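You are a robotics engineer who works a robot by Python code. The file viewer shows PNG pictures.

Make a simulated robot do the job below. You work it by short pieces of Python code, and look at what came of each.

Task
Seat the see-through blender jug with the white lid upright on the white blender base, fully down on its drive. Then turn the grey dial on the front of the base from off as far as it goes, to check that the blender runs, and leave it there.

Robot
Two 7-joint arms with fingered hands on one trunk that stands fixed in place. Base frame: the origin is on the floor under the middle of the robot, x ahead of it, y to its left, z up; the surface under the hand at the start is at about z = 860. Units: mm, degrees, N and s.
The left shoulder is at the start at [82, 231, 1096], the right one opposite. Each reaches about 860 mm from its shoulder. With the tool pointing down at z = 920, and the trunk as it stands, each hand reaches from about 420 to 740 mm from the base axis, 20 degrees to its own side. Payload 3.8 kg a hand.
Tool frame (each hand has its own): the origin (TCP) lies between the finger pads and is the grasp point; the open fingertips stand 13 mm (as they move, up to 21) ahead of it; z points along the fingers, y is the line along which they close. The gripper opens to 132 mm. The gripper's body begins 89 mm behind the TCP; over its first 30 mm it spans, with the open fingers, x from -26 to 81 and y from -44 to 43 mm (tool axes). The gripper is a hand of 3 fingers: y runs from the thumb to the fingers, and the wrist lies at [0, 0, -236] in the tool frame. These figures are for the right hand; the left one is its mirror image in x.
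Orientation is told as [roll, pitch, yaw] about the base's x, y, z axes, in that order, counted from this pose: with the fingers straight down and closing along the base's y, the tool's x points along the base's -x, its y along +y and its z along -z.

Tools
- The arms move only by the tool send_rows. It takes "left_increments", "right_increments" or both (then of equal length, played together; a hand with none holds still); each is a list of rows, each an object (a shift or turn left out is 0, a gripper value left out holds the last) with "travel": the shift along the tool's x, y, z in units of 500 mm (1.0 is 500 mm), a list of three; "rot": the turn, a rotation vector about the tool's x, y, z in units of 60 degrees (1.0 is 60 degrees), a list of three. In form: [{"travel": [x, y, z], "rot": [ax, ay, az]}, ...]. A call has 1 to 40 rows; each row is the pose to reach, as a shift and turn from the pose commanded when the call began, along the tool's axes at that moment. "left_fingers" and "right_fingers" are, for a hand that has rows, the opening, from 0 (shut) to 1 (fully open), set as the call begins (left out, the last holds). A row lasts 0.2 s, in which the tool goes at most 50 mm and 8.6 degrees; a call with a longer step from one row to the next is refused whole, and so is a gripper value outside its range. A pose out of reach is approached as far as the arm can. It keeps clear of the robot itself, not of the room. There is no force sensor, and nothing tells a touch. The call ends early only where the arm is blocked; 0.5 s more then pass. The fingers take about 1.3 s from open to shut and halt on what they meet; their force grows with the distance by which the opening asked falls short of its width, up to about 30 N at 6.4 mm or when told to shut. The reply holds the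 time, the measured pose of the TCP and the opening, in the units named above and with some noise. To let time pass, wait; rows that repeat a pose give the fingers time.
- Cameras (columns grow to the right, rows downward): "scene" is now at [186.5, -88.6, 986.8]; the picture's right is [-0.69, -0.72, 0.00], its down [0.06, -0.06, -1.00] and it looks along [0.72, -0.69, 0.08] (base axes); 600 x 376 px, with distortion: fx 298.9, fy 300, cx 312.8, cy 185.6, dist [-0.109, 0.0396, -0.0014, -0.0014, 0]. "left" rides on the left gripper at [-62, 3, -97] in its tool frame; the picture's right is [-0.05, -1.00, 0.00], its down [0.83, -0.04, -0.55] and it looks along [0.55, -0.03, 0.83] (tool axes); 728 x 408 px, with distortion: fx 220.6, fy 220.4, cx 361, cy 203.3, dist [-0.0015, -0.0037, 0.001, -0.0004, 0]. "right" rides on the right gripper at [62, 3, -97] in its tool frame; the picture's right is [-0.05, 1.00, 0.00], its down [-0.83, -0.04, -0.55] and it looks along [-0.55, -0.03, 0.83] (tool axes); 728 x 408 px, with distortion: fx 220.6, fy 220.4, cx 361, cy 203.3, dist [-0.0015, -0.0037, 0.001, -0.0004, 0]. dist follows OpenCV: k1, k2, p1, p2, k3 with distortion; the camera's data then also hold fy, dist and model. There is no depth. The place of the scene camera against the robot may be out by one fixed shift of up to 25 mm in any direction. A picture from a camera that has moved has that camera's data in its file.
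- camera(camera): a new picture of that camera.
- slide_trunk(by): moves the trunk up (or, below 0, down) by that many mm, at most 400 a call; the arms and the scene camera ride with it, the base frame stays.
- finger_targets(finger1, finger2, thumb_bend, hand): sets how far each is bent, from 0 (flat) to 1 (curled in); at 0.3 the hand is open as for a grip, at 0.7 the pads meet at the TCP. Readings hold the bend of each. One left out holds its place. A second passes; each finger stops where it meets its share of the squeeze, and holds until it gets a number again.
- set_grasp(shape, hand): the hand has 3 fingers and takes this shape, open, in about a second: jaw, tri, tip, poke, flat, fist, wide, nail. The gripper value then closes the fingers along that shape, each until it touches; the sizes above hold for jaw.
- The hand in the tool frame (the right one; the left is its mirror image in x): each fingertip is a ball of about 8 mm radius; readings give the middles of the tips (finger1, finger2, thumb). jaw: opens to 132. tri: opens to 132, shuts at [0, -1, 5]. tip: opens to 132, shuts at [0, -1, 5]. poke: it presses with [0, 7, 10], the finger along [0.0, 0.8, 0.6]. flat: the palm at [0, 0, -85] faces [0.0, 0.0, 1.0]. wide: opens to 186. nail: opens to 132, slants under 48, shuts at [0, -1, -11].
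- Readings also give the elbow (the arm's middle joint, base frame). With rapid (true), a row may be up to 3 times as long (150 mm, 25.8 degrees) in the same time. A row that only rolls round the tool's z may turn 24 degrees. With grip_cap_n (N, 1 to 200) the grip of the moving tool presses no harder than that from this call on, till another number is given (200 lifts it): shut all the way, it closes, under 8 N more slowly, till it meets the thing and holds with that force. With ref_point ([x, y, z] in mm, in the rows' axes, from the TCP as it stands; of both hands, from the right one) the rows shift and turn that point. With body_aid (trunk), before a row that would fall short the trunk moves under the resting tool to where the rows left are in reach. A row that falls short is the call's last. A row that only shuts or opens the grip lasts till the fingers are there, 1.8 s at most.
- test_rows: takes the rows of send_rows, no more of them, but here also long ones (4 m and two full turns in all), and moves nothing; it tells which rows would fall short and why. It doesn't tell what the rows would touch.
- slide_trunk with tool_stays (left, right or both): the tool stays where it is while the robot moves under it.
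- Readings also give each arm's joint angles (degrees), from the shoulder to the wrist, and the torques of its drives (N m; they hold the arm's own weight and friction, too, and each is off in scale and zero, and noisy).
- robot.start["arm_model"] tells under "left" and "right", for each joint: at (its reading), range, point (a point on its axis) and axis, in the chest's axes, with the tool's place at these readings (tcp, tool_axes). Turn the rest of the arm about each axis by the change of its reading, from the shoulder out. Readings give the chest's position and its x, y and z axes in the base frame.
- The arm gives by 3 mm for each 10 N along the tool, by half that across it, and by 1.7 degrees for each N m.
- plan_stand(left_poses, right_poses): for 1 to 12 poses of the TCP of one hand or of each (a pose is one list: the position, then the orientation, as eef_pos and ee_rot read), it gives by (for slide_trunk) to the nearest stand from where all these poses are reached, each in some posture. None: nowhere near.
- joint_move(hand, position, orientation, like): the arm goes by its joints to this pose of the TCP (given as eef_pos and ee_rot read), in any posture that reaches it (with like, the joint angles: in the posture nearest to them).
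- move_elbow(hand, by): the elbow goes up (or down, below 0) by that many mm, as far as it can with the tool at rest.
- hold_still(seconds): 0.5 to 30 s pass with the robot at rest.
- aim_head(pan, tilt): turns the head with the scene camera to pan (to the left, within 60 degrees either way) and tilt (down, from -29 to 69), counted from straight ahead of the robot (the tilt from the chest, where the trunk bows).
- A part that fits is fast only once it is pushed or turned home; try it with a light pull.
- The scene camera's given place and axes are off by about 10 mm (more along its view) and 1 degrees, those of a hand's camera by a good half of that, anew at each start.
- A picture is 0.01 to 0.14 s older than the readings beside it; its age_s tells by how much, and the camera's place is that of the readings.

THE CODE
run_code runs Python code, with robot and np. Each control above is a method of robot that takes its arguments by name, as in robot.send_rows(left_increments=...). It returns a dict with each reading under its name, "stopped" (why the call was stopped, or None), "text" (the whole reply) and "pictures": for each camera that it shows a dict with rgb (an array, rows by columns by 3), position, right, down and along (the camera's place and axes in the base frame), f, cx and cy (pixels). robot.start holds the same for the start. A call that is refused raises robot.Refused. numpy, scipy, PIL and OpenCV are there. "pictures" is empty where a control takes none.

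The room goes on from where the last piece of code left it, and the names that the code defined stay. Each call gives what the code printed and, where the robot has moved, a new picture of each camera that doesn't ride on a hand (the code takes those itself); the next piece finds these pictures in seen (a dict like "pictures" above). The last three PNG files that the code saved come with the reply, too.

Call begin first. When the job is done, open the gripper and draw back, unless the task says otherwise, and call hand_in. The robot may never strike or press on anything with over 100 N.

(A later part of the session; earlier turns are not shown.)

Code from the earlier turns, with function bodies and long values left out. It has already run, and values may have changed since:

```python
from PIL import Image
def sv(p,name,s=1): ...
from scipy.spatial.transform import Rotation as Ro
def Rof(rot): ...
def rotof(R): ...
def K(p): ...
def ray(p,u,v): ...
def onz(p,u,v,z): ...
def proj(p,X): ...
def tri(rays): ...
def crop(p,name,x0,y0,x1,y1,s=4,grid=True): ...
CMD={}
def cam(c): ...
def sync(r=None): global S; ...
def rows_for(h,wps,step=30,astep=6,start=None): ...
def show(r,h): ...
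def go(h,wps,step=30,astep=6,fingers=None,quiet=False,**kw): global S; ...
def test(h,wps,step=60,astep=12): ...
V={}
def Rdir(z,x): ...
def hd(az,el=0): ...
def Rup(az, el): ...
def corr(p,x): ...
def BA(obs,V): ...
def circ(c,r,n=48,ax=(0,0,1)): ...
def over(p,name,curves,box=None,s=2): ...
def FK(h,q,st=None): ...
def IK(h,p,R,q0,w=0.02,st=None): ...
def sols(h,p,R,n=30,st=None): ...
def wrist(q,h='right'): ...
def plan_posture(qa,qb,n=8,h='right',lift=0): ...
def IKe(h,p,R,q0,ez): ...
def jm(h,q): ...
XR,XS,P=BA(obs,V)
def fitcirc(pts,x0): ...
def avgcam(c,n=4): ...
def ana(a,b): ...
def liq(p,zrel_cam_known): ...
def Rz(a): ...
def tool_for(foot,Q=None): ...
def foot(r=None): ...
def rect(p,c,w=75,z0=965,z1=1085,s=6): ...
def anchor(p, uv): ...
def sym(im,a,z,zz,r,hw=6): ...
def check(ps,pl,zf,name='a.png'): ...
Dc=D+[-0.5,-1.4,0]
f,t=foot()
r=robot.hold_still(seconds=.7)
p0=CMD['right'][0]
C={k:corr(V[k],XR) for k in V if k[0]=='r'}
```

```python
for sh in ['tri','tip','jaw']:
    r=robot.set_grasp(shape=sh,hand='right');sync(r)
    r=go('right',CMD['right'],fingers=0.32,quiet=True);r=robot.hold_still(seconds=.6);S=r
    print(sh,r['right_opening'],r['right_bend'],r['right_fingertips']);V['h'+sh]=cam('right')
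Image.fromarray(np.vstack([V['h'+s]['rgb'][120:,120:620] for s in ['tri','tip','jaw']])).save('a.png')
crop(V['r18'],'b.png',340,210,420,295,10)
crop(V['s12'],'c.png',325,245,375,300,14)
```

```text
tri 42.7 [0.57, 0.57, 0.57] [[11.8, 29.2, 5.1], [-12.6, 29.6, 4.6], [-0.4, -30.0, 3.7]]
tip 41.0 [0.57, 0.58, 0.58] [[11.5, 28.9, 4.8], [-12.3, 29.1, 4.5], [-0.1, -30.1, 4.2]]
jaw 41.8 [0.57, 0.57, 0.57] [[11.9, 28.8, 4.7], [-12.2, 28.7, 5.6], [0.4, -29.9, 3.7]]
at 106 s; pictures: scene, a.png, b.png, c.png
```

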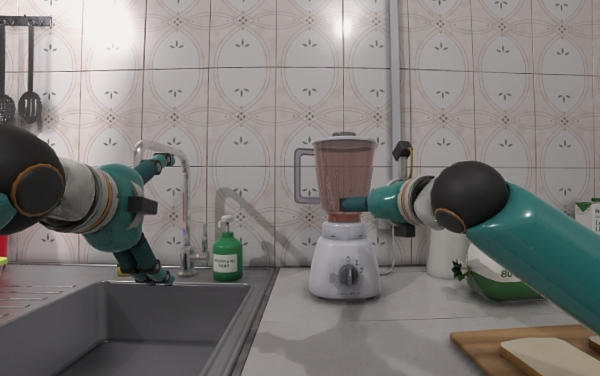

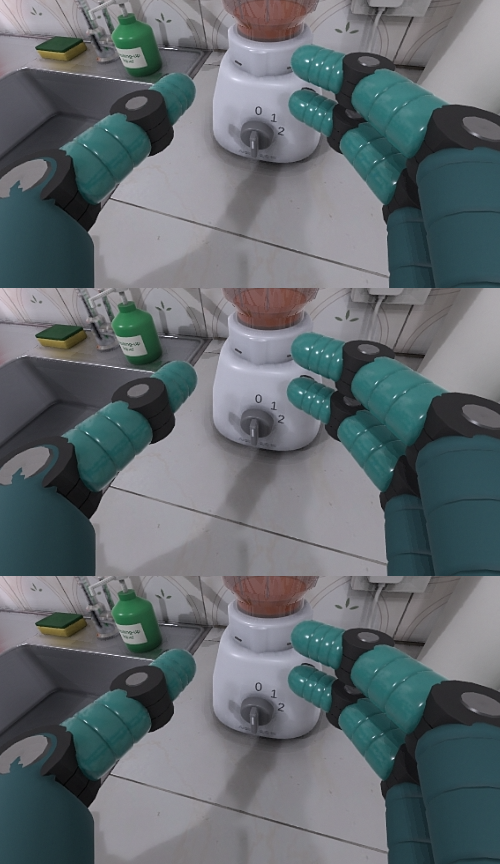

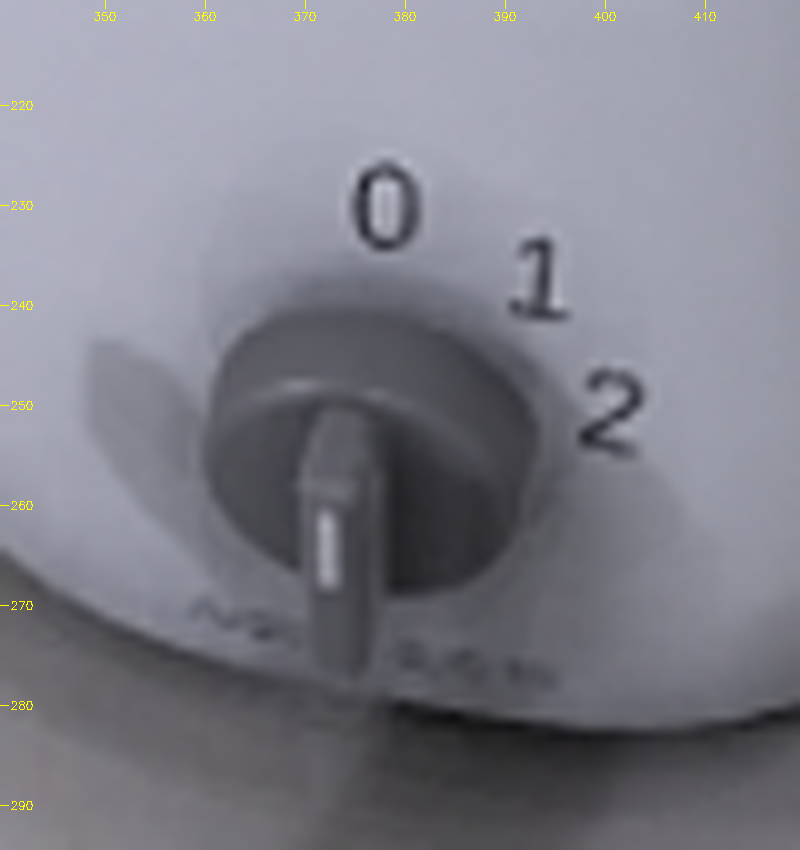

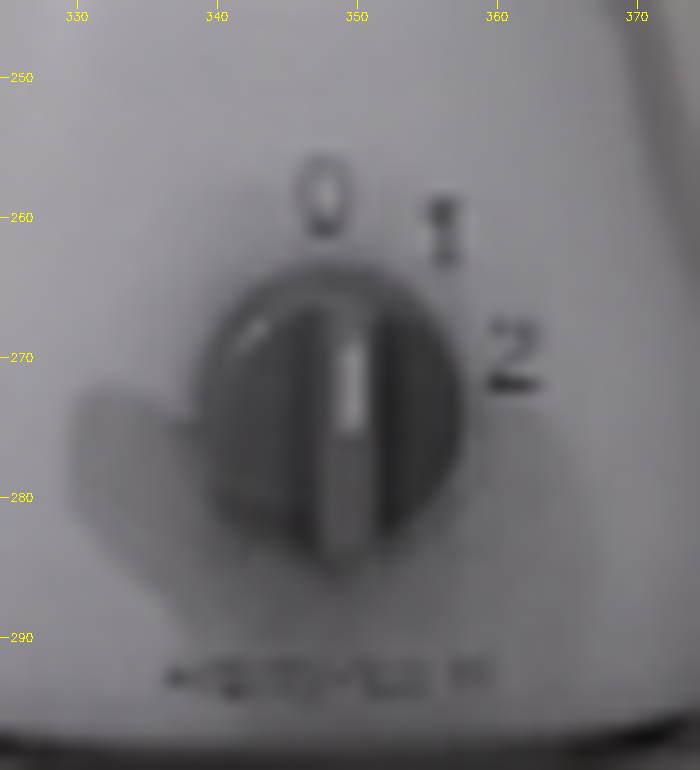

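```python
C={k:corr(V[k],XR) for k in V if k[0]=='r'}
Z0=tri([ray(C['r18'],378.2,230.2),ray(C['r6'],402.4,360.4),ray(C['r3'],357.4,110.3),ray(C['r12'],456,160.3),ray(C['r2'],353,102.3)]);print('0',Z0)
Z1=tri([ray(C['r18'],393.6,237.5),ray(C['r6'],414,370.5),ray(C['r3'],367.6,112.3),ray(C['r12'],472.3,172),ray(C['r2'],355.5,90.5)]);print('1',Z1)
Z2=tri([ray(C['r18'],400.8,250.7),ray(C['r6'],419,382),ray(C['r3'],372.7,117.3),ray(C['r12'],477.5,191.5),ray(C['r2'],361,83)]);print('2',Z2)
AZ=-44.8
def dialmodel(Kc,ang=0,R=19.5,az=AZ):
    ax=hd(az);rt=hd(az-90);up=np.array([0,0,1.]);a=np.radians(ang);u=up*np.cos(a)+rt*np.sin(a);w=rt*np.cos(a)-up*np.sin(a)
    bar=[Kc-ax*d+u*s+w*t for d in (0,14) for t in (-3.5,3.5) for s in np.linspace(-18,18,13)]
    return [(circ(Kc,R,40,ax),(255,255,0)),(circ(Kc+14*ax,R,40,ax),(0,255,255)),(np.array(bar),(255,0,0))]
Kc=np.array([573.7,-573.9,913.5])
ims=[]
for k,box in [('r18',(345,220,415,290)),('r4',(330,215,400,285)),('r6',(365,338,435,408)),('r12',(410,150,480,220))]:
    over(C[k],'t.png',[(proj(C[k],X),c) for X,c in dialmodel(Kc)],box,7);ims.append(np.array(Image.open('t.png')))
Image.fromarray(np.vstack([np.hstack(ims[:2]),np.hstack(ims[2:])])).save('a.png')
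for Z in (Z0,Z1,Z2):
    d=Z[0]-Kc;print(round(d@hd(AZ),1),round(d@hd(AZ-90),1),round(d[2],1),round(np.degrees(np.arctan2(d@hd(AZ-90),d[2])),1))
import os;os.remove('t.png')
```

```text
0 (array([ 587.7, -587.2,  949. ]), [0.41812396592927065, 0.38334514638306516, 0.7568906608070669, 1.1039469784475249, 1.3106363026482966])
1 (array([ 574.1, -598.9,  942.2]), [0.5367284044330863, 0.3128827549913524, 0.6846611700413525, 1.0186724485598477, 0.8170441344164369])
2 (array([ 564.8, -603.4,  925.9]), [0.2803962798316224, 0.5359985335003112, 0.6834207325091112, 0.8117865622167636, 1.2561671882711076])
19.3 -0.4 35.5 -0.7
17.9 17.5 28.7 31.3
14.5 27.2 12.4 65.5
at 106 s; pictures: a.png
```

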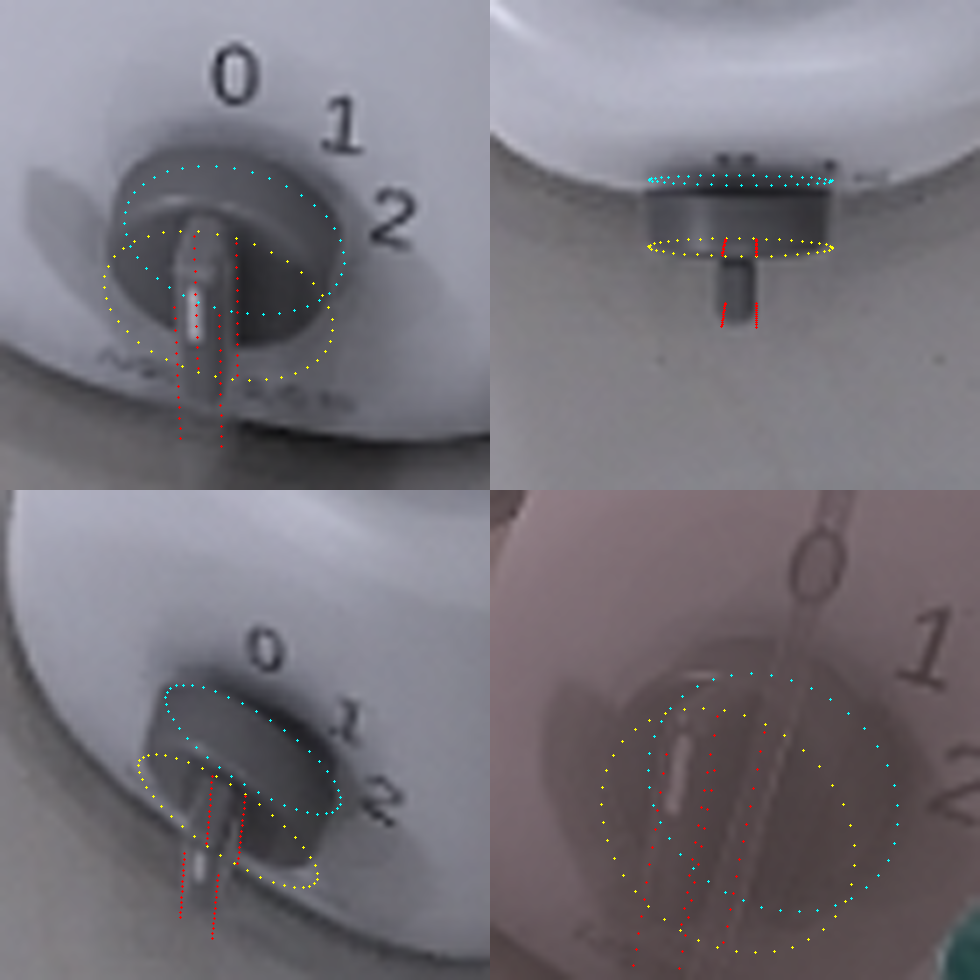

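```python
Kc=np.array([574.4,-574.2,920.3])
ims=[]
for k,box in [('r18',(345,220,415,290)),('r4',(330,215,400,285)),('r6',(365,338,435,408)),('r12',(410,150,480,220))]:
    over(C[k],'a.png',[(proj(C[k],X),c) for X,c in dialmodel(Kc)],box,7);ims.append(np.array(Image.open('a.png')))
Image.fromarray(np.vstack([np.hstack(ims[:2]),np.hstack(ims[2:])])).save('a.png')
AX=hd(AZ)
def Rax(a): return Ro.from_rotvec(AX*np.radians(a)).as_matrix()   # + is clockwise as seen from the front
def dpose(roll,th,depth,pt=np.array([0,0,4.5])):
    Q=Rax(roll)@Rup(AZ,-th);return (Kc+AX*depth-Q@pt,Q)
for th in (15,22):
  for roll in (-45,0,45,85):
    T,Q=dpose(roll,th,3);W=T-236*Q[:,2]
    o=[]
    for ez in (990,1060,1130):
        q,e=IKe('right',T,Q,[30,50,20,90,0,-40,130],ez);o.append((q.round(0).tolist(),round(e,1),wrist(q)[1].round(0).tolist()))
    print(th,roll,'W',W.round(0));[print('    ',x) for x in o]
```

```text
15 -45 W [ 443. -381.  964.]
     ([31.0, 50.0, -25.0, 85.0, -25.0, -77.0, 133.0], np.float64(0.0), [157.0, -466.0, 990.0])
     ([43.0, 63.0, -51.0, 86.0, -11.0, -82.0, 150.0], np.float64(0.0), [183.0, -495.0, 1060.0])
     ([63.0, 69.0, -84.0, 87.0, 2.0, -83.0, 167.0], np.float64(0.0), [220.0, -493.0, 1130.0])
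15 0 W [ 412. -413.  983.]
     ([24.0, 53.0, -16.0, 92.0, -18.0, -65.0, 171.0], np.float64(0.0), [121.0, -484.0, 990.0])
     ([24.0, 54.0, -18.0, 92.0, -17.0, -65.0, 172.0], np.float64(0.3), [123.0, -488.0, 996.0])
     ([24.0, 54.0, -18.0, 92.0, -17.0, -65.0, 172.0], np.float64(0.7), [123.0, -489.0, 997.0])
15 45 W [ 381. -444.  964.]
     ([18.0, 24.0, 20.0, 93.0, -18.0, -37.0, 172.0], np.float64(0.2), [99.0, -373.0, 893.0])
     ([18.0, 24.0, 20.0, 93.0, -18.0, -37.0, 172.0], np.float64(0.4), [99.0, -373.0, 893.0])
     ([18.0, 24.0, 20.0, 93.0, -18.0, -37.0, 172.0], np.float64(0.6), [99.0, -374.0, 893.0])
15 85 W [ 368. -457.  926.]
     ([66.0, -7.0, 105.0, 90.0, 43.0, -47.0, 74.0], np.float64(0.0), [278.0, -179.0, 990.0])
     ([81.0, 1.0, 129.0, 89.0, 38.0, -59.0, 57.0], np.float64(0.0), [322.0, -193.0, 1060.0])
     ([91.0, 12.0, 147.0, 89.0, 29.0, -68.0, 42.0], np.float64(0.0), [345.0, -232.0, 1122.0])
22 -45 W [ 463. -374.  984.]
     ([35.0, 48.0, -23.0, 83.0, -21.0, -82.0, 128.0], np.float64(0.0), [175.0, -454.0, 990.0])
     ([45.0, 61.0, -49.0, 84.0, -5.0, -86.0, 145.0], np.float64(0.0), [196.0, -486.0, 1060.0])
     ([64.0, 67.0, -81.0, 84.0, 10.0, -85.0, 161.0], np.float64(0.0), [228.0, -487.0, 1130.0])
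22 0 W [ 418. -419. 1010.]
     ([25.0, 52.0, -12.0, 93.0, -8.0, -67.0, 161.0], np.float64(0.0), [127.0, -482.0, 990.0])
     ([28.0, 61.0, -23.0, 93.0, -4.0, -68.0, 172.0], np.float64(0.1), [133.0, -506.0, 1030.0])
     ([28.0, 61.0, -23.0, 93.0, -3.0, -68.0, 172.0], np.float64(0.5), [133.0, -506.0, 1031.0])
22 45 W [ 373. -464.  984.]
     ([16.0, 33.0, 15.0, 94.0, -4.0, -40.0, 172.0], np.float64(0.2), [86.0, -420.0, 916.0])
     ([16.0, 33.0, 15.0, 94.0, -4.0, -41.0, 172.0], np.float64(0.5), [86.0, -420.0, 916.0])
     ([16.0, 33.0, 15.0, 94.0, -4.0, -41.0, 172.0], np.float64(0.7), [86.0, -421.0, 916.0])
22 85 W [ 355. -483.  928.]
     ([17.0, 20.0, 29.0, 88.0, 17.0, -16.0, 172.0], np.float64(0.2), [87.0, -358.0, 883.0])
     ([17.0, 20.0, 29.0, 88.0, 17.0, -16.0, 172.0], np.float64(0.3), [87.0, -358.0, 883.0])
     ([17.0, 20.0, 29.0, 88.0, 17.0, -16.0, 172.0], np.float64(0.5), [87.0, -358.0, 883.0])
at 106 s; pictures: a.png
```

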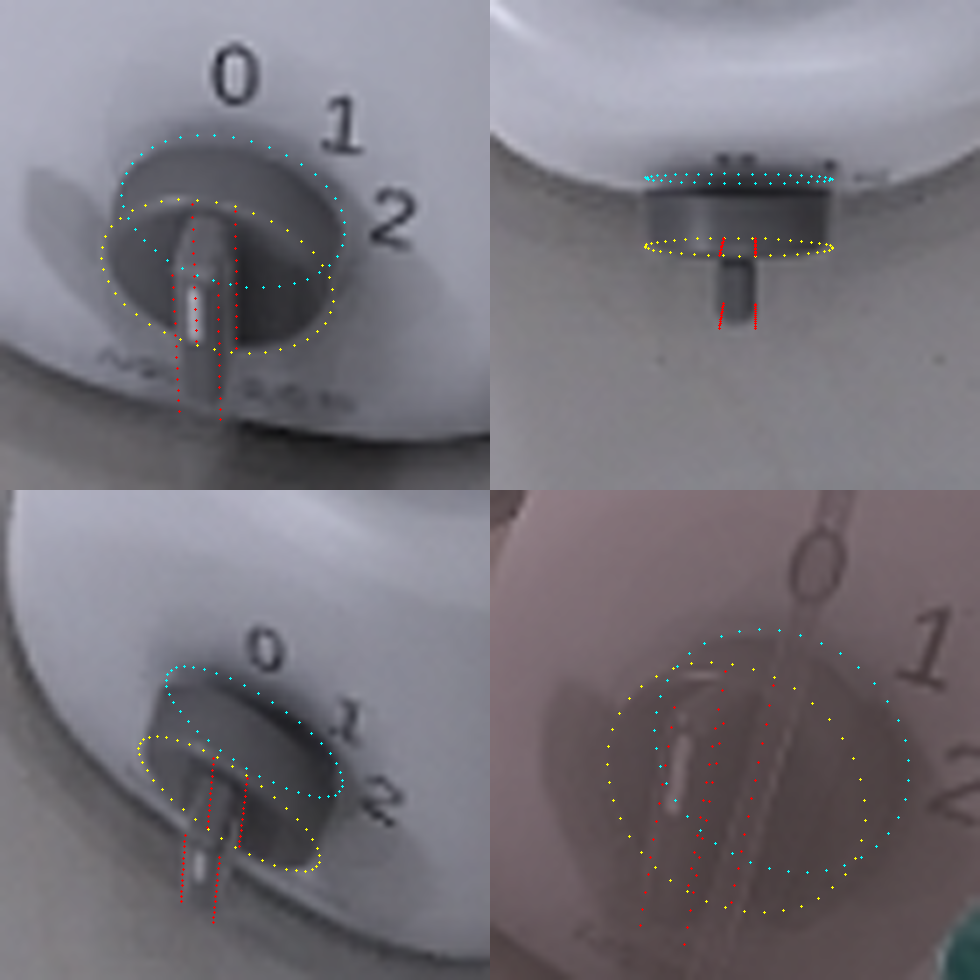

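```python
Kc=np.array([574.4,-574.2,920.0])
# thumb knuckle in the tool frame
pc=corr(V['hjaw'],XR);T=np.array(S['right_eef_pos']);Q=Rof(S['right_ee_rot'])
for nm,uv,xx in [('thumb PIP',(142,301),10),('thumb DIP',(258,227),9),('f1 PIP',(608,249),22),('f1 DIP',(490,182),21)]:
    o,d=ray(pc,*uv);o=Q.T@(o-T);d=Q.T@d;print(nm,o+d*(xx-o[0])/d[0])
def dpose(a,r0=-45,th=10,phi0=-15,depth=3.5,pt=np.array([0,-1.4,4.5])):
    Q0=Rax(r0)@Rup(AZ,0)
    tiltax=Rax(phi0)@hd(AZ+90)
    Q=Rax(a)@Ro.from_rotvec(tiltax*np.radians(th)).as_matrix()@Q0
    return (Kc+AX*depth-Q@pt,Q)
for th,phi0 in [(10,-15),(14,-25)]:
  T,Q=dpose(0,th=th,phi0=phi0)
  for t in [(12,22.8,4.5),(-12,22.8,4.5),(0,-28.4,4.5)]:
    d=T+Q@t-Kc;print('   tip depth',round(d@AX,1),'lat',round(d@hd(AZ-90),1),'z',round(d[2],1),'gap to face',round(14+0.15*d[2]-d@AX-8,1))
  for a in (0,25,45):
    T,Q=dpose(a,th=th,phi0=phi0);W=T-236*Q[:,2];print(th,a,'W',W.round(0))
    for ez in (960,990):
        q,e=IKe('right',T,Q,[30,50,20,90,0,-40,130],ez);print('      ',q.round(0).tolist(),round(e,1),wrist(q)[1].round(0).tolist())
```

```text
thumb PIP [ 10.  -55.4 -45.2]
thumb DIP [  9.  -37.9 -16.6]
f1 PIP [ 22.   49.9 -45.2]
f1 DIP [ 21.   41.6 -13.2]
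   tip depth 7.4 lat 8.7 z 25.3 gap to face 2.4
   tip depth 3.8 lat 25.6 z 8.6 gap to face 3.5
   tip depth 1.2 lat -19.1 z -18.9 gap to face 2.0
10 0 W [ 416. -403.  961.]
       [23.0, 45.0, -12.0, 89.0, -30.0, -63.0, 125.0] 0.0 [122.0, -457.0, 960.0]
       [25.0, 53.0, -22.0, 90.0, -26.0, -67.0, 133.0] 0.0 [129.0, -481.0, 990.0]
10 25 W [ 403. -416.  962.]
       [20.0, 46.0, -10.0, 91.0, -28.0, -58.0, 149.0] 0.0 [108.0, -464.0, 960.0]
       [22.0, 54.0, -19.0, 91.0, -25.0, -62.0, 157.0] 0.0 [114.0, -487.0, 990.0]
10 45 W [ 393. -426.  956.]
       [18.0, 47.0, -9.0, 91.0, -29.0, -53.0, 170.0] 0.0 [97.0, -468.0, 960.0]
       [19.0, 49.0, -11.0, 91.0, -29.0, -54.0, 172.0] 0.1 [98.0, -474.0, 967.0]
   tip depth 8.2 lat 8.9 z 25.1 gap to face 1.5
   tip depth 2.8 lat 25.6 z 8.7 gap to face 4.5
   tip depth 1.3 lat -19.2 z -18.8 gap to face 1.9
14 0 W [ 428. -396.  974.]
       [25.0, 44.0, -11.0, 89.0, -27.0, -68.0, 122.0] 0.0 [134.0, -451.0, 960.0]
       [28.0, 52.0, -21.0, 89.0, -22.0, -71.0, 130.0] 0.0 [140.0, -475.0, 990.0]
14 25 W [ 410. -413.  979.]
       [22.0, 46.0, -8.0, 92.0, -23.0, -61.0, 143.0] 0.0 [116.0, -460.0, 960.0]
       [24.0, 53.0, -17.0, 92.0, -19.0, -64.0, 152.0] 0.0 [120.0, -485.0, 990.0]
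14 45 W [ 396. -427.  975.]
       [19.0, 46.0, -6.0, 93.0, -22.0, -55.0, 163.0] 0.0 [100.0, -467.0, 960.0]
       [20.0, 54.0, -15.0, 93.0, -19.0, -58.0, 172.0] 0.0 [104.0, -491.0, 990.0]
at 106 s; pictures: none, as the robot has not moved
```

```python
def dpose(a,depth=3.5,r0=-43,th=13,phi0=-15,pt=np.array([0,0.8,4.5]),off=(0,0,0)):
    Q0=Rax(r0)@Rup(AZ,0)
    tiltax=Rax(phi0)@hd(AZ+90)
    Q=Rax(a)@Ro.from_rotvec(tiltax*np.radians(th)).as_matrix()@Q0
    return (Kc+np.array(off)+AX*depth-Q@pt,Q)
sync()
test('right',[dpose(0,-50,off=(0,0,70)),dpose(0,-40),dpose(0),dpose(42)],step=30,astep=6)
go('right',[dpose(0,-60,off=(0,0,90))],step=20,astep=5,fingers=0.40)
```

```text
every row is in reach
right fingertips at the last pose, as now bent (base frame): [[561.0, -598.0, 934.0], [557.0, -595.0, 910.0], [595.0, -550.0, 922.0]]
t 108.6 stopped None | right pos [529.4, -525.4, 1011.1] rot [72.4, 45.3, -151.1] open 52.2
   q [21.9, 47.2, -6.0, 112.7, -20.7, -82.9, 112.0] tau [9.33, 8.32, 5.23, 3.87, -0.61, 0.31, 0.01] elbow [120.3, -468.4, 966.3] chest [-11.2, 0.7, 1178.2]
   err [0.1 2.8 0.7] 0.33
at 109 s; pictures: scene
```

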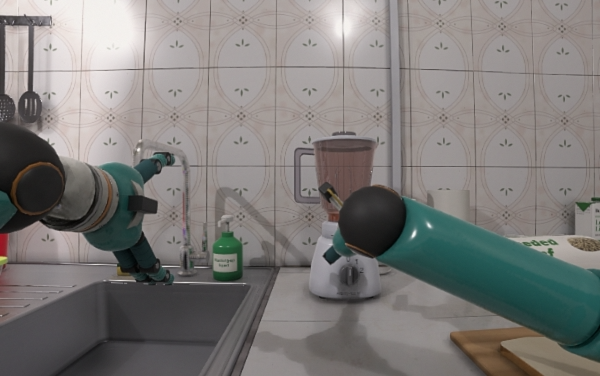

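```python
sync()
r=go('right',[dpose(0,-40,off=(0,0,45))],step=15)
if r['right_elbow'][2]>940:
    r=go('right',[dpose(0,-35,off=(0,0,15))],step=10)
p=avgcam('right');pc=corr(p,XR)
over(pc,'a.png',[(proj(pc,X),c) for X,c in dialmodel(Kc,R=19)],None,2)
l=avgcam('left');crop(l,'b.png',200,180,400,408,4)
```

```text
t 110.3 stopped None | right pos [543.2, -542.0, 964.7] rot [72.3, 45.3, -151.1] open 52.2
   q [20.6, 45.6, -7.9, 104.7, -24.1, -75.3, 117.3] tau [8.5, 9.01, 5.59, 4.88, -0.54, 0.24, 0.01] elbow [108.6, -461.8, 957.3] chest [-11.3, 0.7, 1178.3]
   err [-0.2  0.3 -0.7] 0.24
t 111.6 stopped None | right pos [546.3, -545.8, 936.3] rot [72.3, 45.3, -151.0] open 52.2
   q [19.8, 43.7, -8.8, 100.6, -27.2, -71.6, 120.0] tau [9.29, 8.65, 5.02, 4.59, -0.68, 0.25, 0.06] elbow [107.0, -453.3, 951.6] chest [-11.3, 0.7, 1178.3]
   err [-0.7 -0.   0.9] 0.21
at 112 s; pictures: scene, a.png, b.png
```

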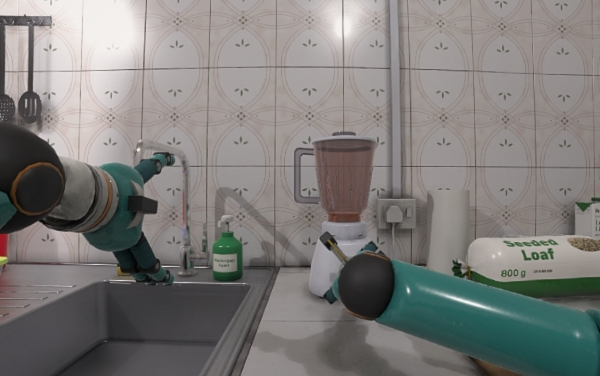

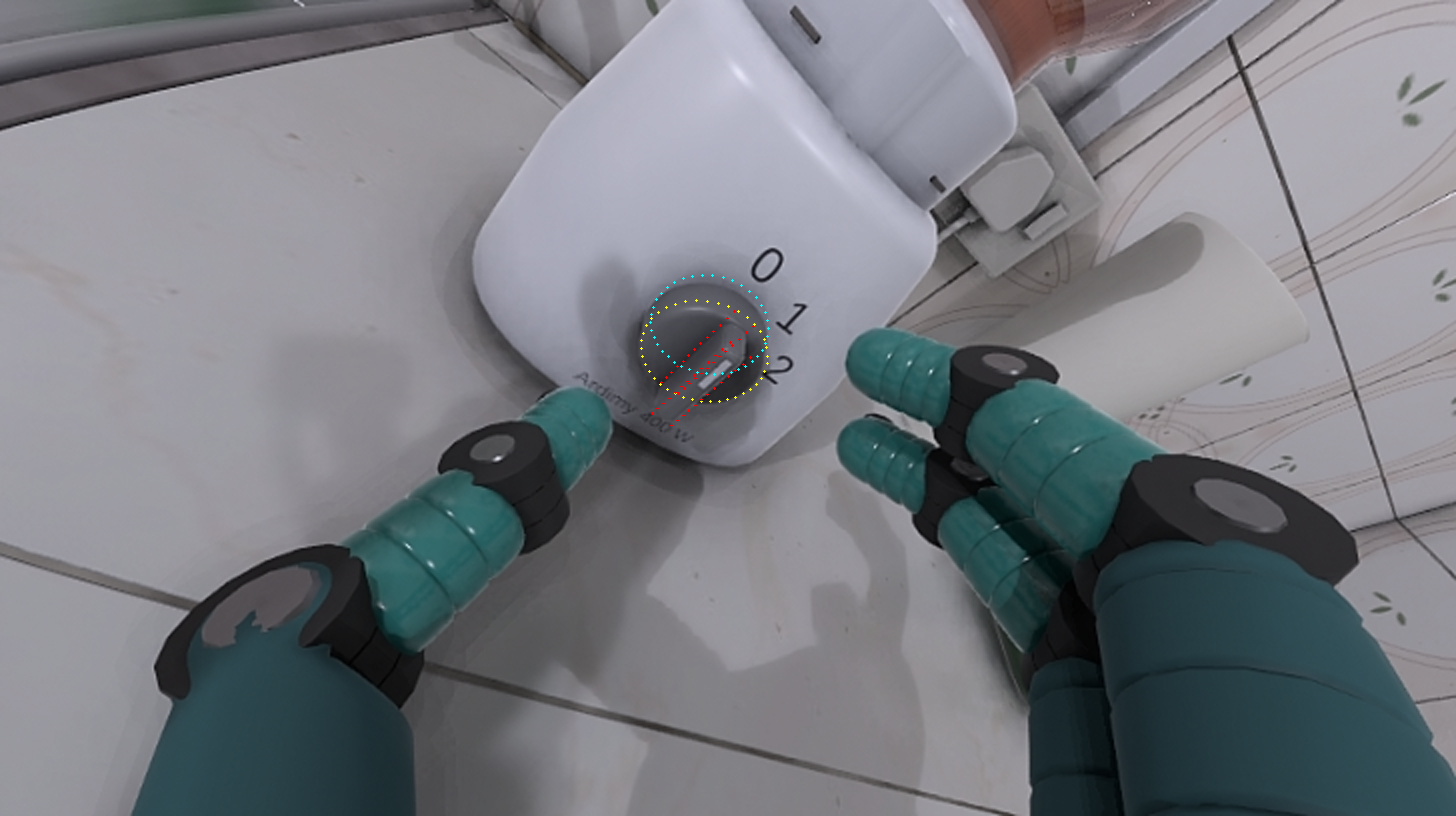

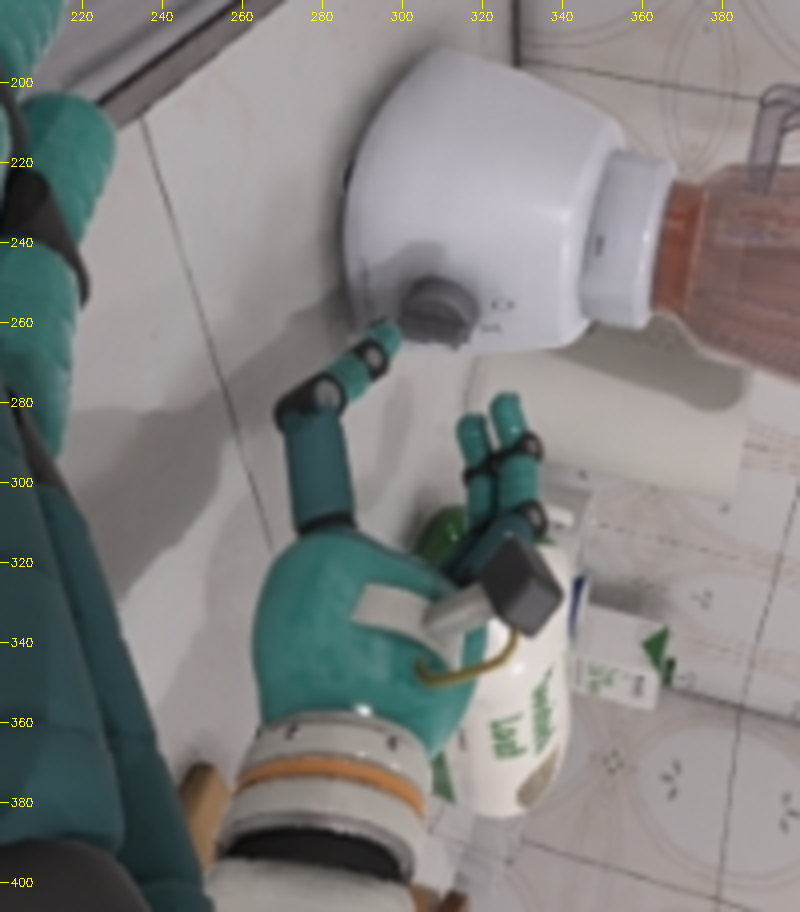

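```python
V['r19']=p
sync()
r=go('right',[dpose(0,-22)],step=8)
sync()
r=go('right',[dpose(0,3.0)],step=5)
def tips(r=None):
    r=r or S;T=np.array(r['right_eef_pos']);Q=Rof(r['right_ee_rot'])
    for t in r['right_fingertips']:
        d=T+Q@t-Kc;print('   tip depth',round(d@AX,1),'lat',round(d@hd(AZ-90),1),'z',round(d[2],1),'rad',round(np.hypot(d@hd(AZ-90),d[2]),1))
tips()
p=avgcam('right');pc=corr(p,XR);V['r20']=p
over(pc,'a.png',[(proj(pc,X),c) for X,c in dialmodel(Kc,R=19)],(200,60,530,330),4)
```

```text
t 113.1 stopped None | right pos [555.5, -554.4, 921.3] rot [71.4, 45.1, -151.2] open 52.2
   q [20.6, 43.9, -9.8, 96.3, -27.0, -68.5, 122.0] tau [9.29, 8.89, 5.24, 4.75, -0.75, 0.26, 0.01] elbow [111.2, -456.9, 950.1] chest [-11.4, 0.7, 1178.4]
   err [-0.7  0.5  0.9] 0.63
t 115.2 stopped None | right pos [575.2, -574.0, 919.2] rot [72.1, 45.1, -151.1] open 52.2
   q [23.7, 43.9, -9.5, 89.7, -27.1, -64.6, 122.4] tau [10.2, 9.75, 5.36, 4.42, -0.67, 0.28, 0.03] elbow [127.9, -452.7, 958.6] chest [-11.5, 0.7, 1178.4]
   err [ 1.2 -1.4 -1.2] 0.11
   tip depth 10.7 lat 17.0 z 30.1 rad 34.5
   tip depth 6.6 lat 32.7 z 13.2 rad 35.3
   tip depth 0.3 lat -26.4 z -25.3 rad 36.6
at 115 s; pictures: scene, a.png
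```

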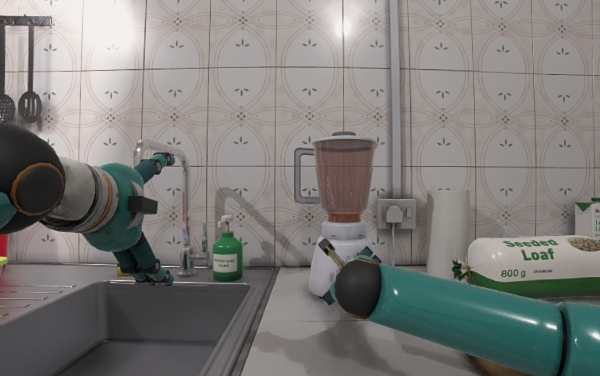

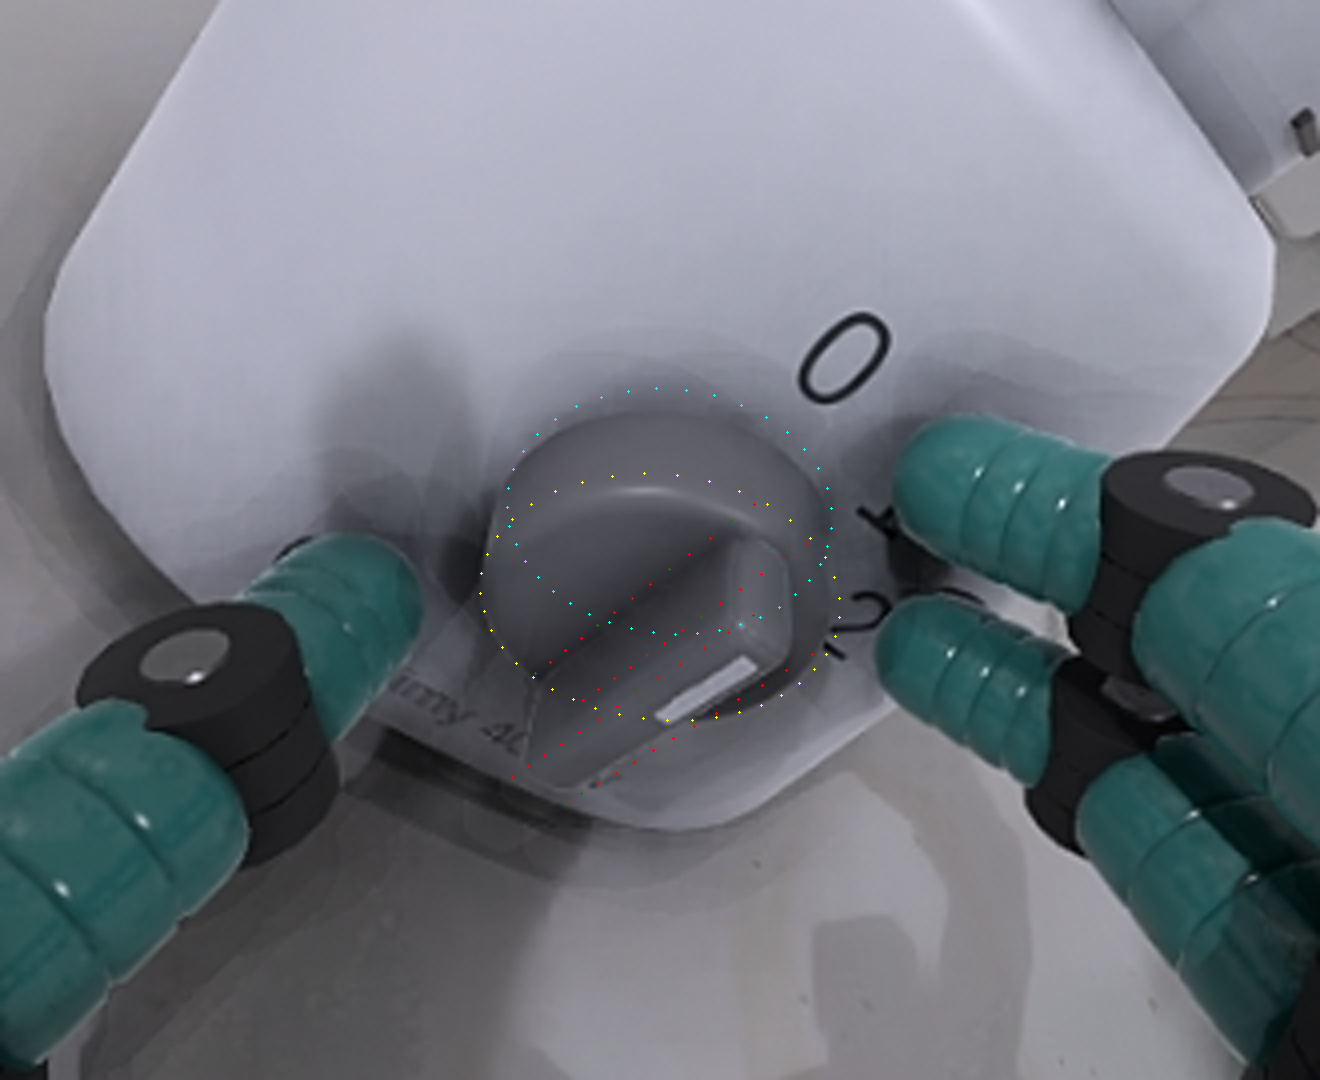

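```python
C={k:corr(V[k],XR) for k in V if k[0]=='r'}
for nm,L in [('0',[('r18',378.2,230.2),('r19',383,132.5),('r20',410.7,149.2),('r6',402.4,360.4),('r12',456,160.3)]),('2',[('r18',400.8,250.7),('r19',389,184.5),('r6',419,382),('r12',477.5,191.5)])]:
    X,e=tri([ray(C[k],u,v) for k,u,v in L]);d=X-Kc;print(nm,round(d@AX,1),round(d@hd(AZ-90),1),round(d[2],1),np.round(e,1))
def dpose(a,depth=3.5,r0=-43,th=11,phi0=-36,pt=np.array([0,0.8,4.5]),off=(0,0,0)):
    Q0=Rax(r0)@Rup(AZ,0)
    tiltax=Rax(phi0)@hd(AZ+90)
    Q=Rax(a)@Ro.from_rotvec(tiltax*np.radians(th)).as_matrix()@Q0
    return (Kc+np.array(off)+AX*depth-Q@pt,Q)
go('right',[dpose(0,-3)],step=4,astep=2);tips()
go('right',[dpose(0,2.0)],step=3,astep=2);tips()
p=avgcam('right');pc=corr(p,XR);V['r21']=p
over(pc,'a.png',[(proj(pc,X),c) for X,c in dialmodel(Kc,R=19)],(200,60,530,330),4)
```

```text
0 18.5 -0.2 27.9 [1.3 1.3 0.7 0.1 1.1]
2 13.6 27.3 5.0 [1.  1.3 0.1 0.7]
t 116.2 stopped None | right pos [570.6, -568.0, 918.5] rot [77.6, 45.8, -150.6] open 52.2
   q [24.4, 41.0, -10.8, 88.1, -35.4, -67.2, 126.4] tau [10.84, 8.88, 4.84, 4.84, -0.79, 0.06, 0.05] elbow [133.7, -438.1, 947.0] chest [-11.5, 0.7, 1178.4]
   err [ 0.7  0.2 -1.7] 0.42
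   tip depth -0.0 lat 16.3 z 30.1 rad 34.2
   tip depth -3.9 lat 31.9 z 13.1 rad 34.5
   tip depth -4.0 lat -27.1 z -26.1 rad 37.6
t 117.0 stopped None | right pos [573.0, -572.5, 919.3] rot [77.5, 45.6, -150.6] open 52.1
   q [24.7, 41.2, -10.7, 87.2, -35.0, -66.4, 126.4] tau [10.43, 9.66, 5.17, 4.82, -0.82, 0.14, -0.01] elbow [132.3, -438.7, 948.4] chest [-11.7, 0.9, 1178.4]
   err [-0.4 -0.8 -0.9] 0.36
   tip depth 4.9 lat 17.7 z 30.9 rad 35.6
   tip depth 1.1 lat 33.4 z 14.0 rad 36.2
   tip depth 0.8 lat -25.6 z -25.4 rad 36.0
at 117 s; pictures: scene, a.png
```

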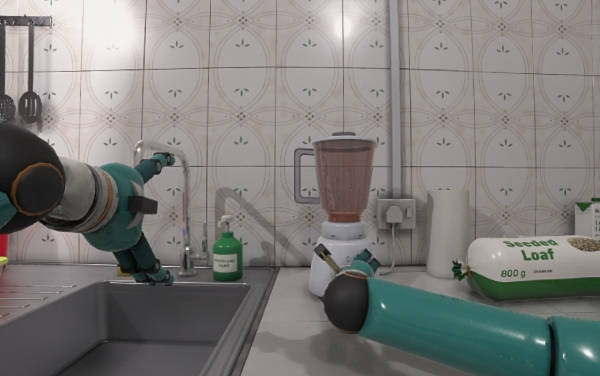

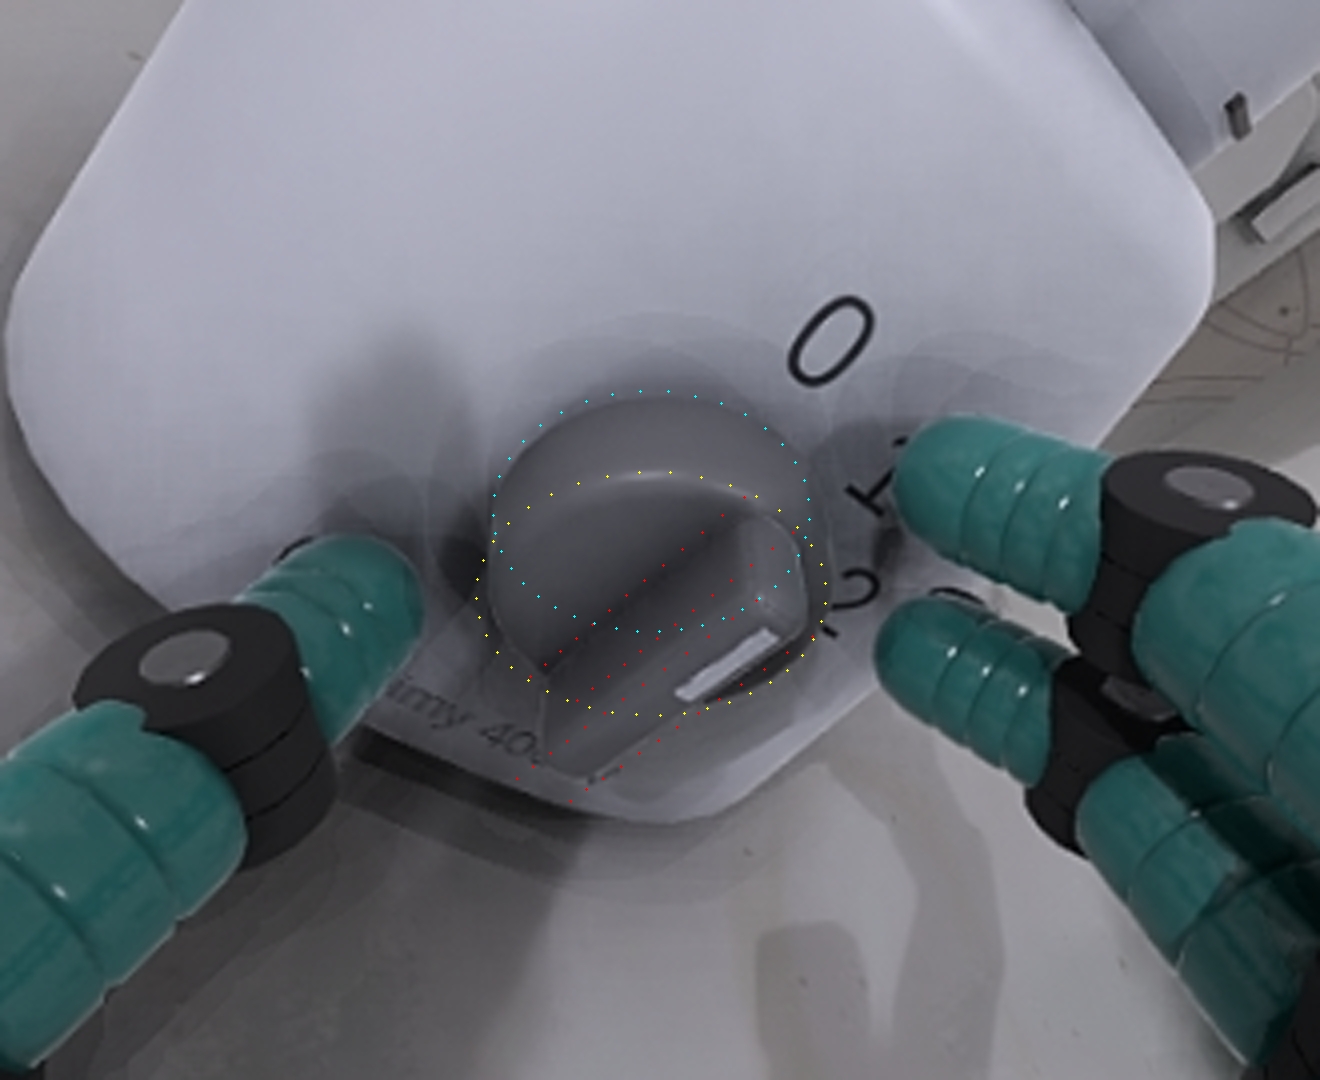

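```python
OFF=(0,0,0.5)
go('right',[dpose(0,4.3,off=OFF)],step=2,astep=2);tips()
go('right',[dpose(0,4.3,off=OFF)],fingers=0.0,grip_cap_n=15)
r=robot.hold_still(seconds=.8);S=r;show(r,'right');tips();print(r['right_fingertips'])
p=avgcam('right');pc=corr(p,XR);V['r22']=p
over(pc,'a.png',[(proj(pc,X),c) for X,c in dialmodel(Kc,R=19)],(200,60,530,330),4)
```

```text
t 117.7 stopped None | right pos [574.2, -572.5, 920.8] rot [77.3, 45.6, -150.7] open 52.5
   q [24.9, 41.2, -10.6, 87.2, -34.7, -66.3, 126.0] tau [11.53, 10.94, 6.0, 4.5, -0.91, 0.5, 0.04] elbow [132.3, -438.7, 948.4] chest [-13.0, 0.6, 1178.3]
   err [-0.9  0.8  0.1] 0.28
   tip depth 5.9 lat 16.9 z 32.4 rad 36.5
   tip depth 2.0 lat 32.5 z 15.4 rad 36.0
   tip depth 1.6 lat -26.4 z -23.9 rad 35.6
t 119.0 stopped None | right pos [575.0, -570.3, 919.8] rot [77.1, 45.8, -150.6] open 39.2
   q [24.9, 41.2, -10.6, 87.2, -34.4, -66.1, 125.9] tau [11.32, 11.71, 6.76, 3.05, -1.25, 0.11, 0.06] elbow [134.4, -440.5, 947.0] chest [-13.0, 0.7, 1178.3]
   err [-0.1  3.  -0.9] 0.09
t 119.8 stopped None | right pos [574.4, -571.9, 920.8] rot [77.5, 45.8, -150.4] open 34.6
   q [24.9, 41.3, -10.5, 87.0, -34.8, -66.1, 126.2] tau [10.58, 9.57, 5.52, 3.06, -0.53, 0.51, 0.02] elbow [134.4, -440.5, 947.0] chest [-13.3, 0.8, 1178.3]
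   tip depth 4.8 lat 6.3 z 22.2 rad 23.1
   tip depth 1.2 lat 22.9 z 6.8 rad 23.9
   tip depth -0.2 lat -19.9 z -16.5 rad 25.8
[[11.2, 20.5, 4.0], [-11.7, 22.1, 4.6], [0.1, -25.1, 1.9]]
at 120 s; pictures: scene, a.png
```

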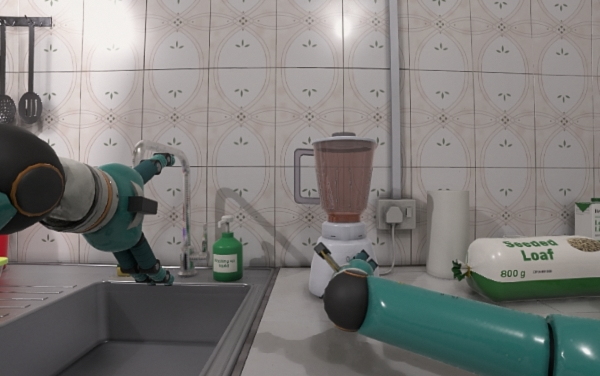

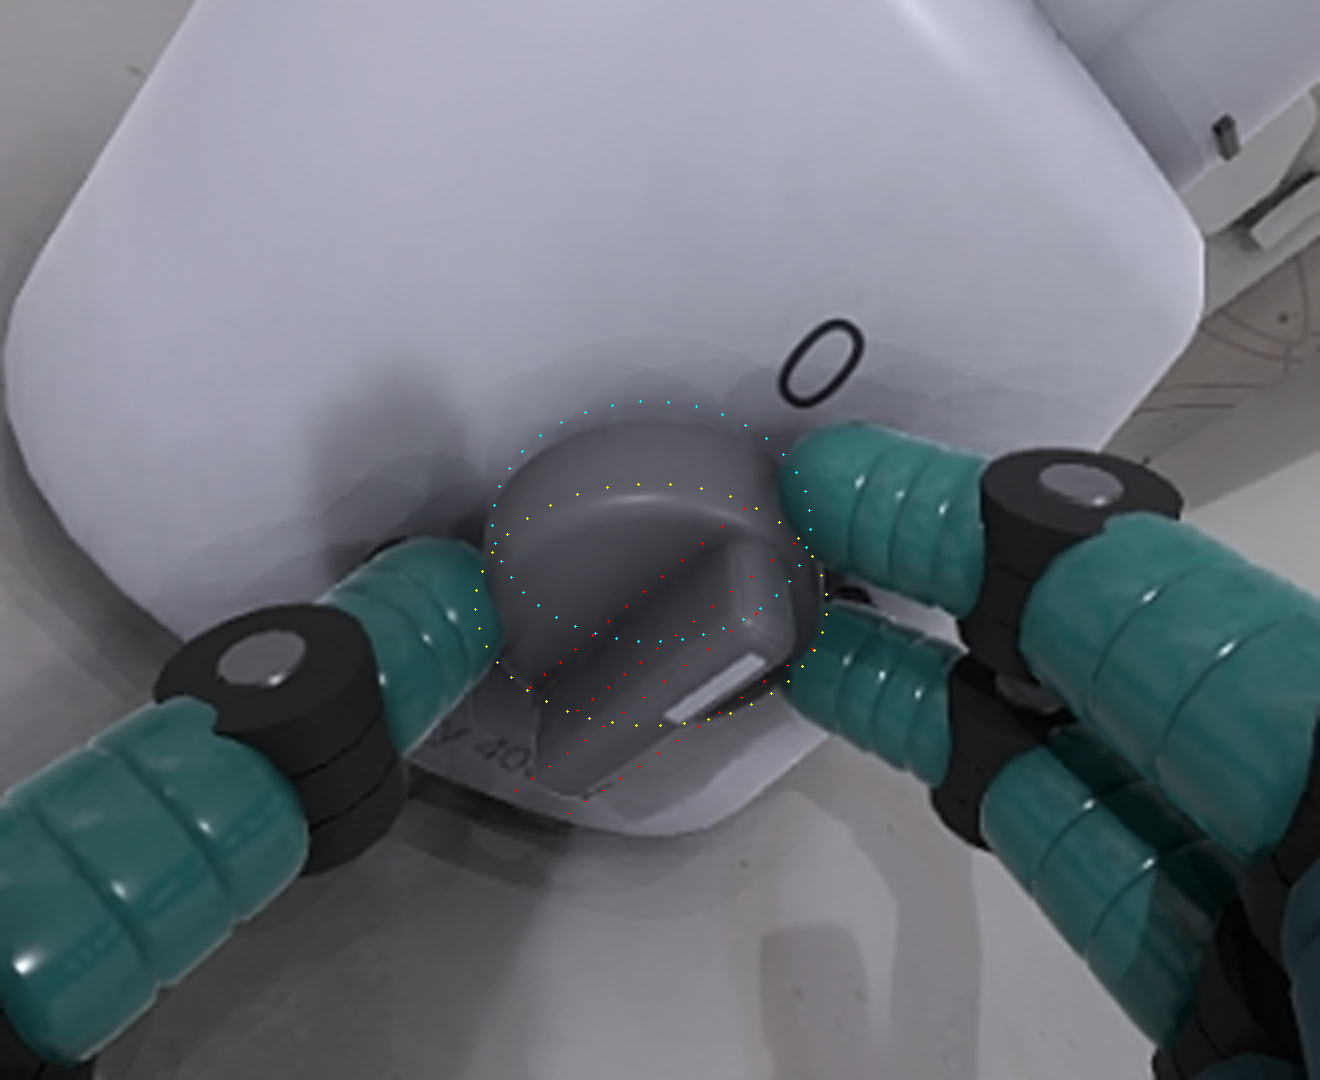

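```python
def turn(a0,a1,depth=4.3,st=3,**kw):
    n=int(np.ceil(abs(a1-a0)/st))
    r=go('right',[dpose(a,depth,off=OFF,**kw) for a in np.linspace(a0,a1,n+1)[1:]]);tips();return r
def look(ang,name='a.png'):
    p=avgcam('right',2);pc=corr(p,XR)
    over(pc,name,[(proj(pc,X),c) for X,c in dialmodel(Kc,ang,R=19)],(200,60,530,330),3);return p
turn(0,20);V['r23']=look(20)
```

```text
t 121.5 stopped None | right pos [573.1, -573.7, 922.0] rot [66.1, 64.3, -159.9] open 34.5
   q [22.5, 39.0, -4.6, 89.4, -32.9, -61.0, 139.4] tau [9.82, 8.38, 4.7, 4.11, -0.19, 0.64, 0.1] elbow [122.0, -434.0, 936.0] chest [-12.9, 0.5, 1178.1]
   err [-1.9 -0.3  1. ] 0.67
   tip depth 5.4 lat 15.4 z 20.3 rad 25.5
   tip depth 1.8 lat 24.4 z -1.3 rad 24.4
   tip depth 0.2 lat -22.4 z -8.2 rad 23.9
at 122 s; pictures: scene, a.png
```

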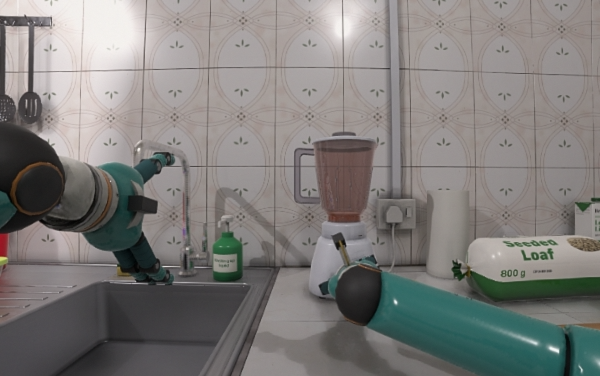

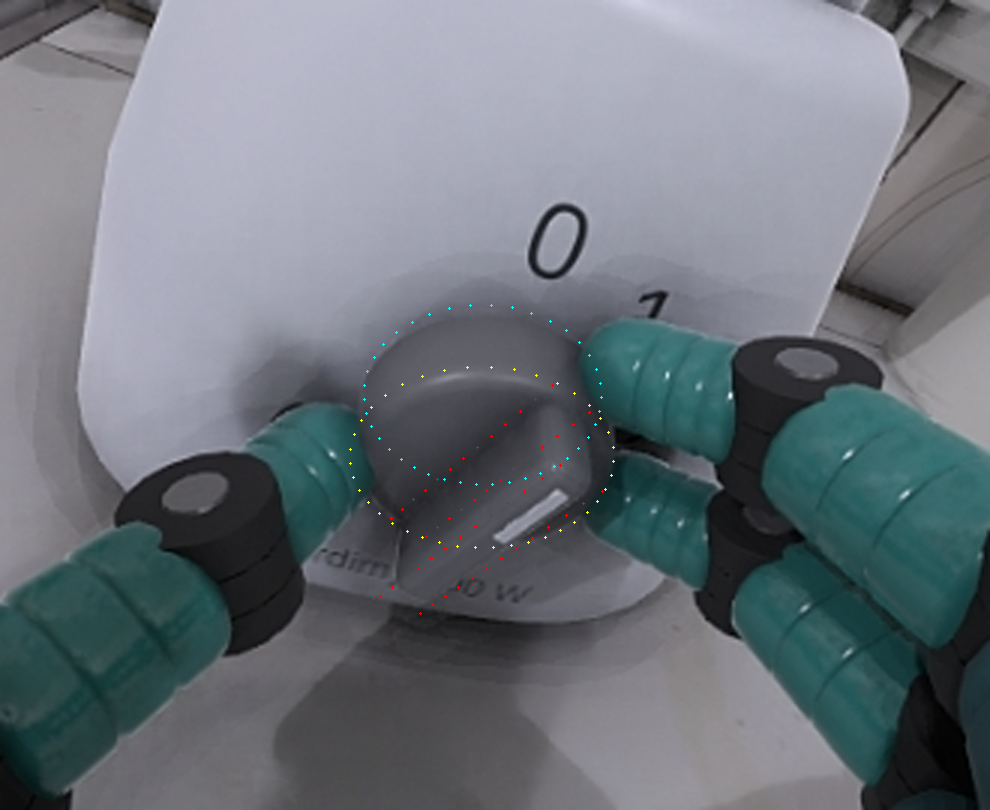

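```python
a=20
for a1 in (30,40):
    r=turn(a,a1);a=a1
    if r['right_elbow'][2]<925: print('elbow low');break
V['r24']=look(a)
```

```text
t 122.9 stopped None | right pos [573.0, -574.0, 922.1] rot [51.3, 72.8, -173.8] open 34.5
   q [21.5, 36.8, -0.9, 90.2, -32.4, -57.6, 145.7] tau [10.65, 8.9, 4.93, 4.27, -0.57, 0.71, 0.06] elbow [118.3, -426.7, 926.3] chest [-13.0, 0.6, 1178.1]
   err [-1.9 -0.5  0.9] 0.63
   tip depth 5.6 lat 18.7 z 17.5 rad 25.6
   tip depth 1.9 lat 23.7 z -5.3 rad 24.3
   tip depth 0.3 lat -23.5 z -3.9 rad 23.9
t 124.1 stopped None | right pos [572.6, -574.1, 922.0] rot [17.3, 78.9, 153.4] open 34.0
   q [20.2, 34.8, 2.4, 91.0, -31.7, -53.8, 151.9] tau [10.56, 8.03, 4.16, 4.96, -0.38, 0.77, 0.03] elbow [111.4, -419.1, 921.4] chest [-13.2, 0.5, 1178.4]
   err [-2.2 -0.5  0.7] 0.57
   tip depth 5.4 lat 21.4 z 14.1 rad 25.6
   tip depth 1.8 lat 22.4 z -9.3 rad 24.3
   tip depth 0.0 lat -23.9 z 0.3 rad 23.9
elbow low
at 124 s; pictures: scene, a.png
```

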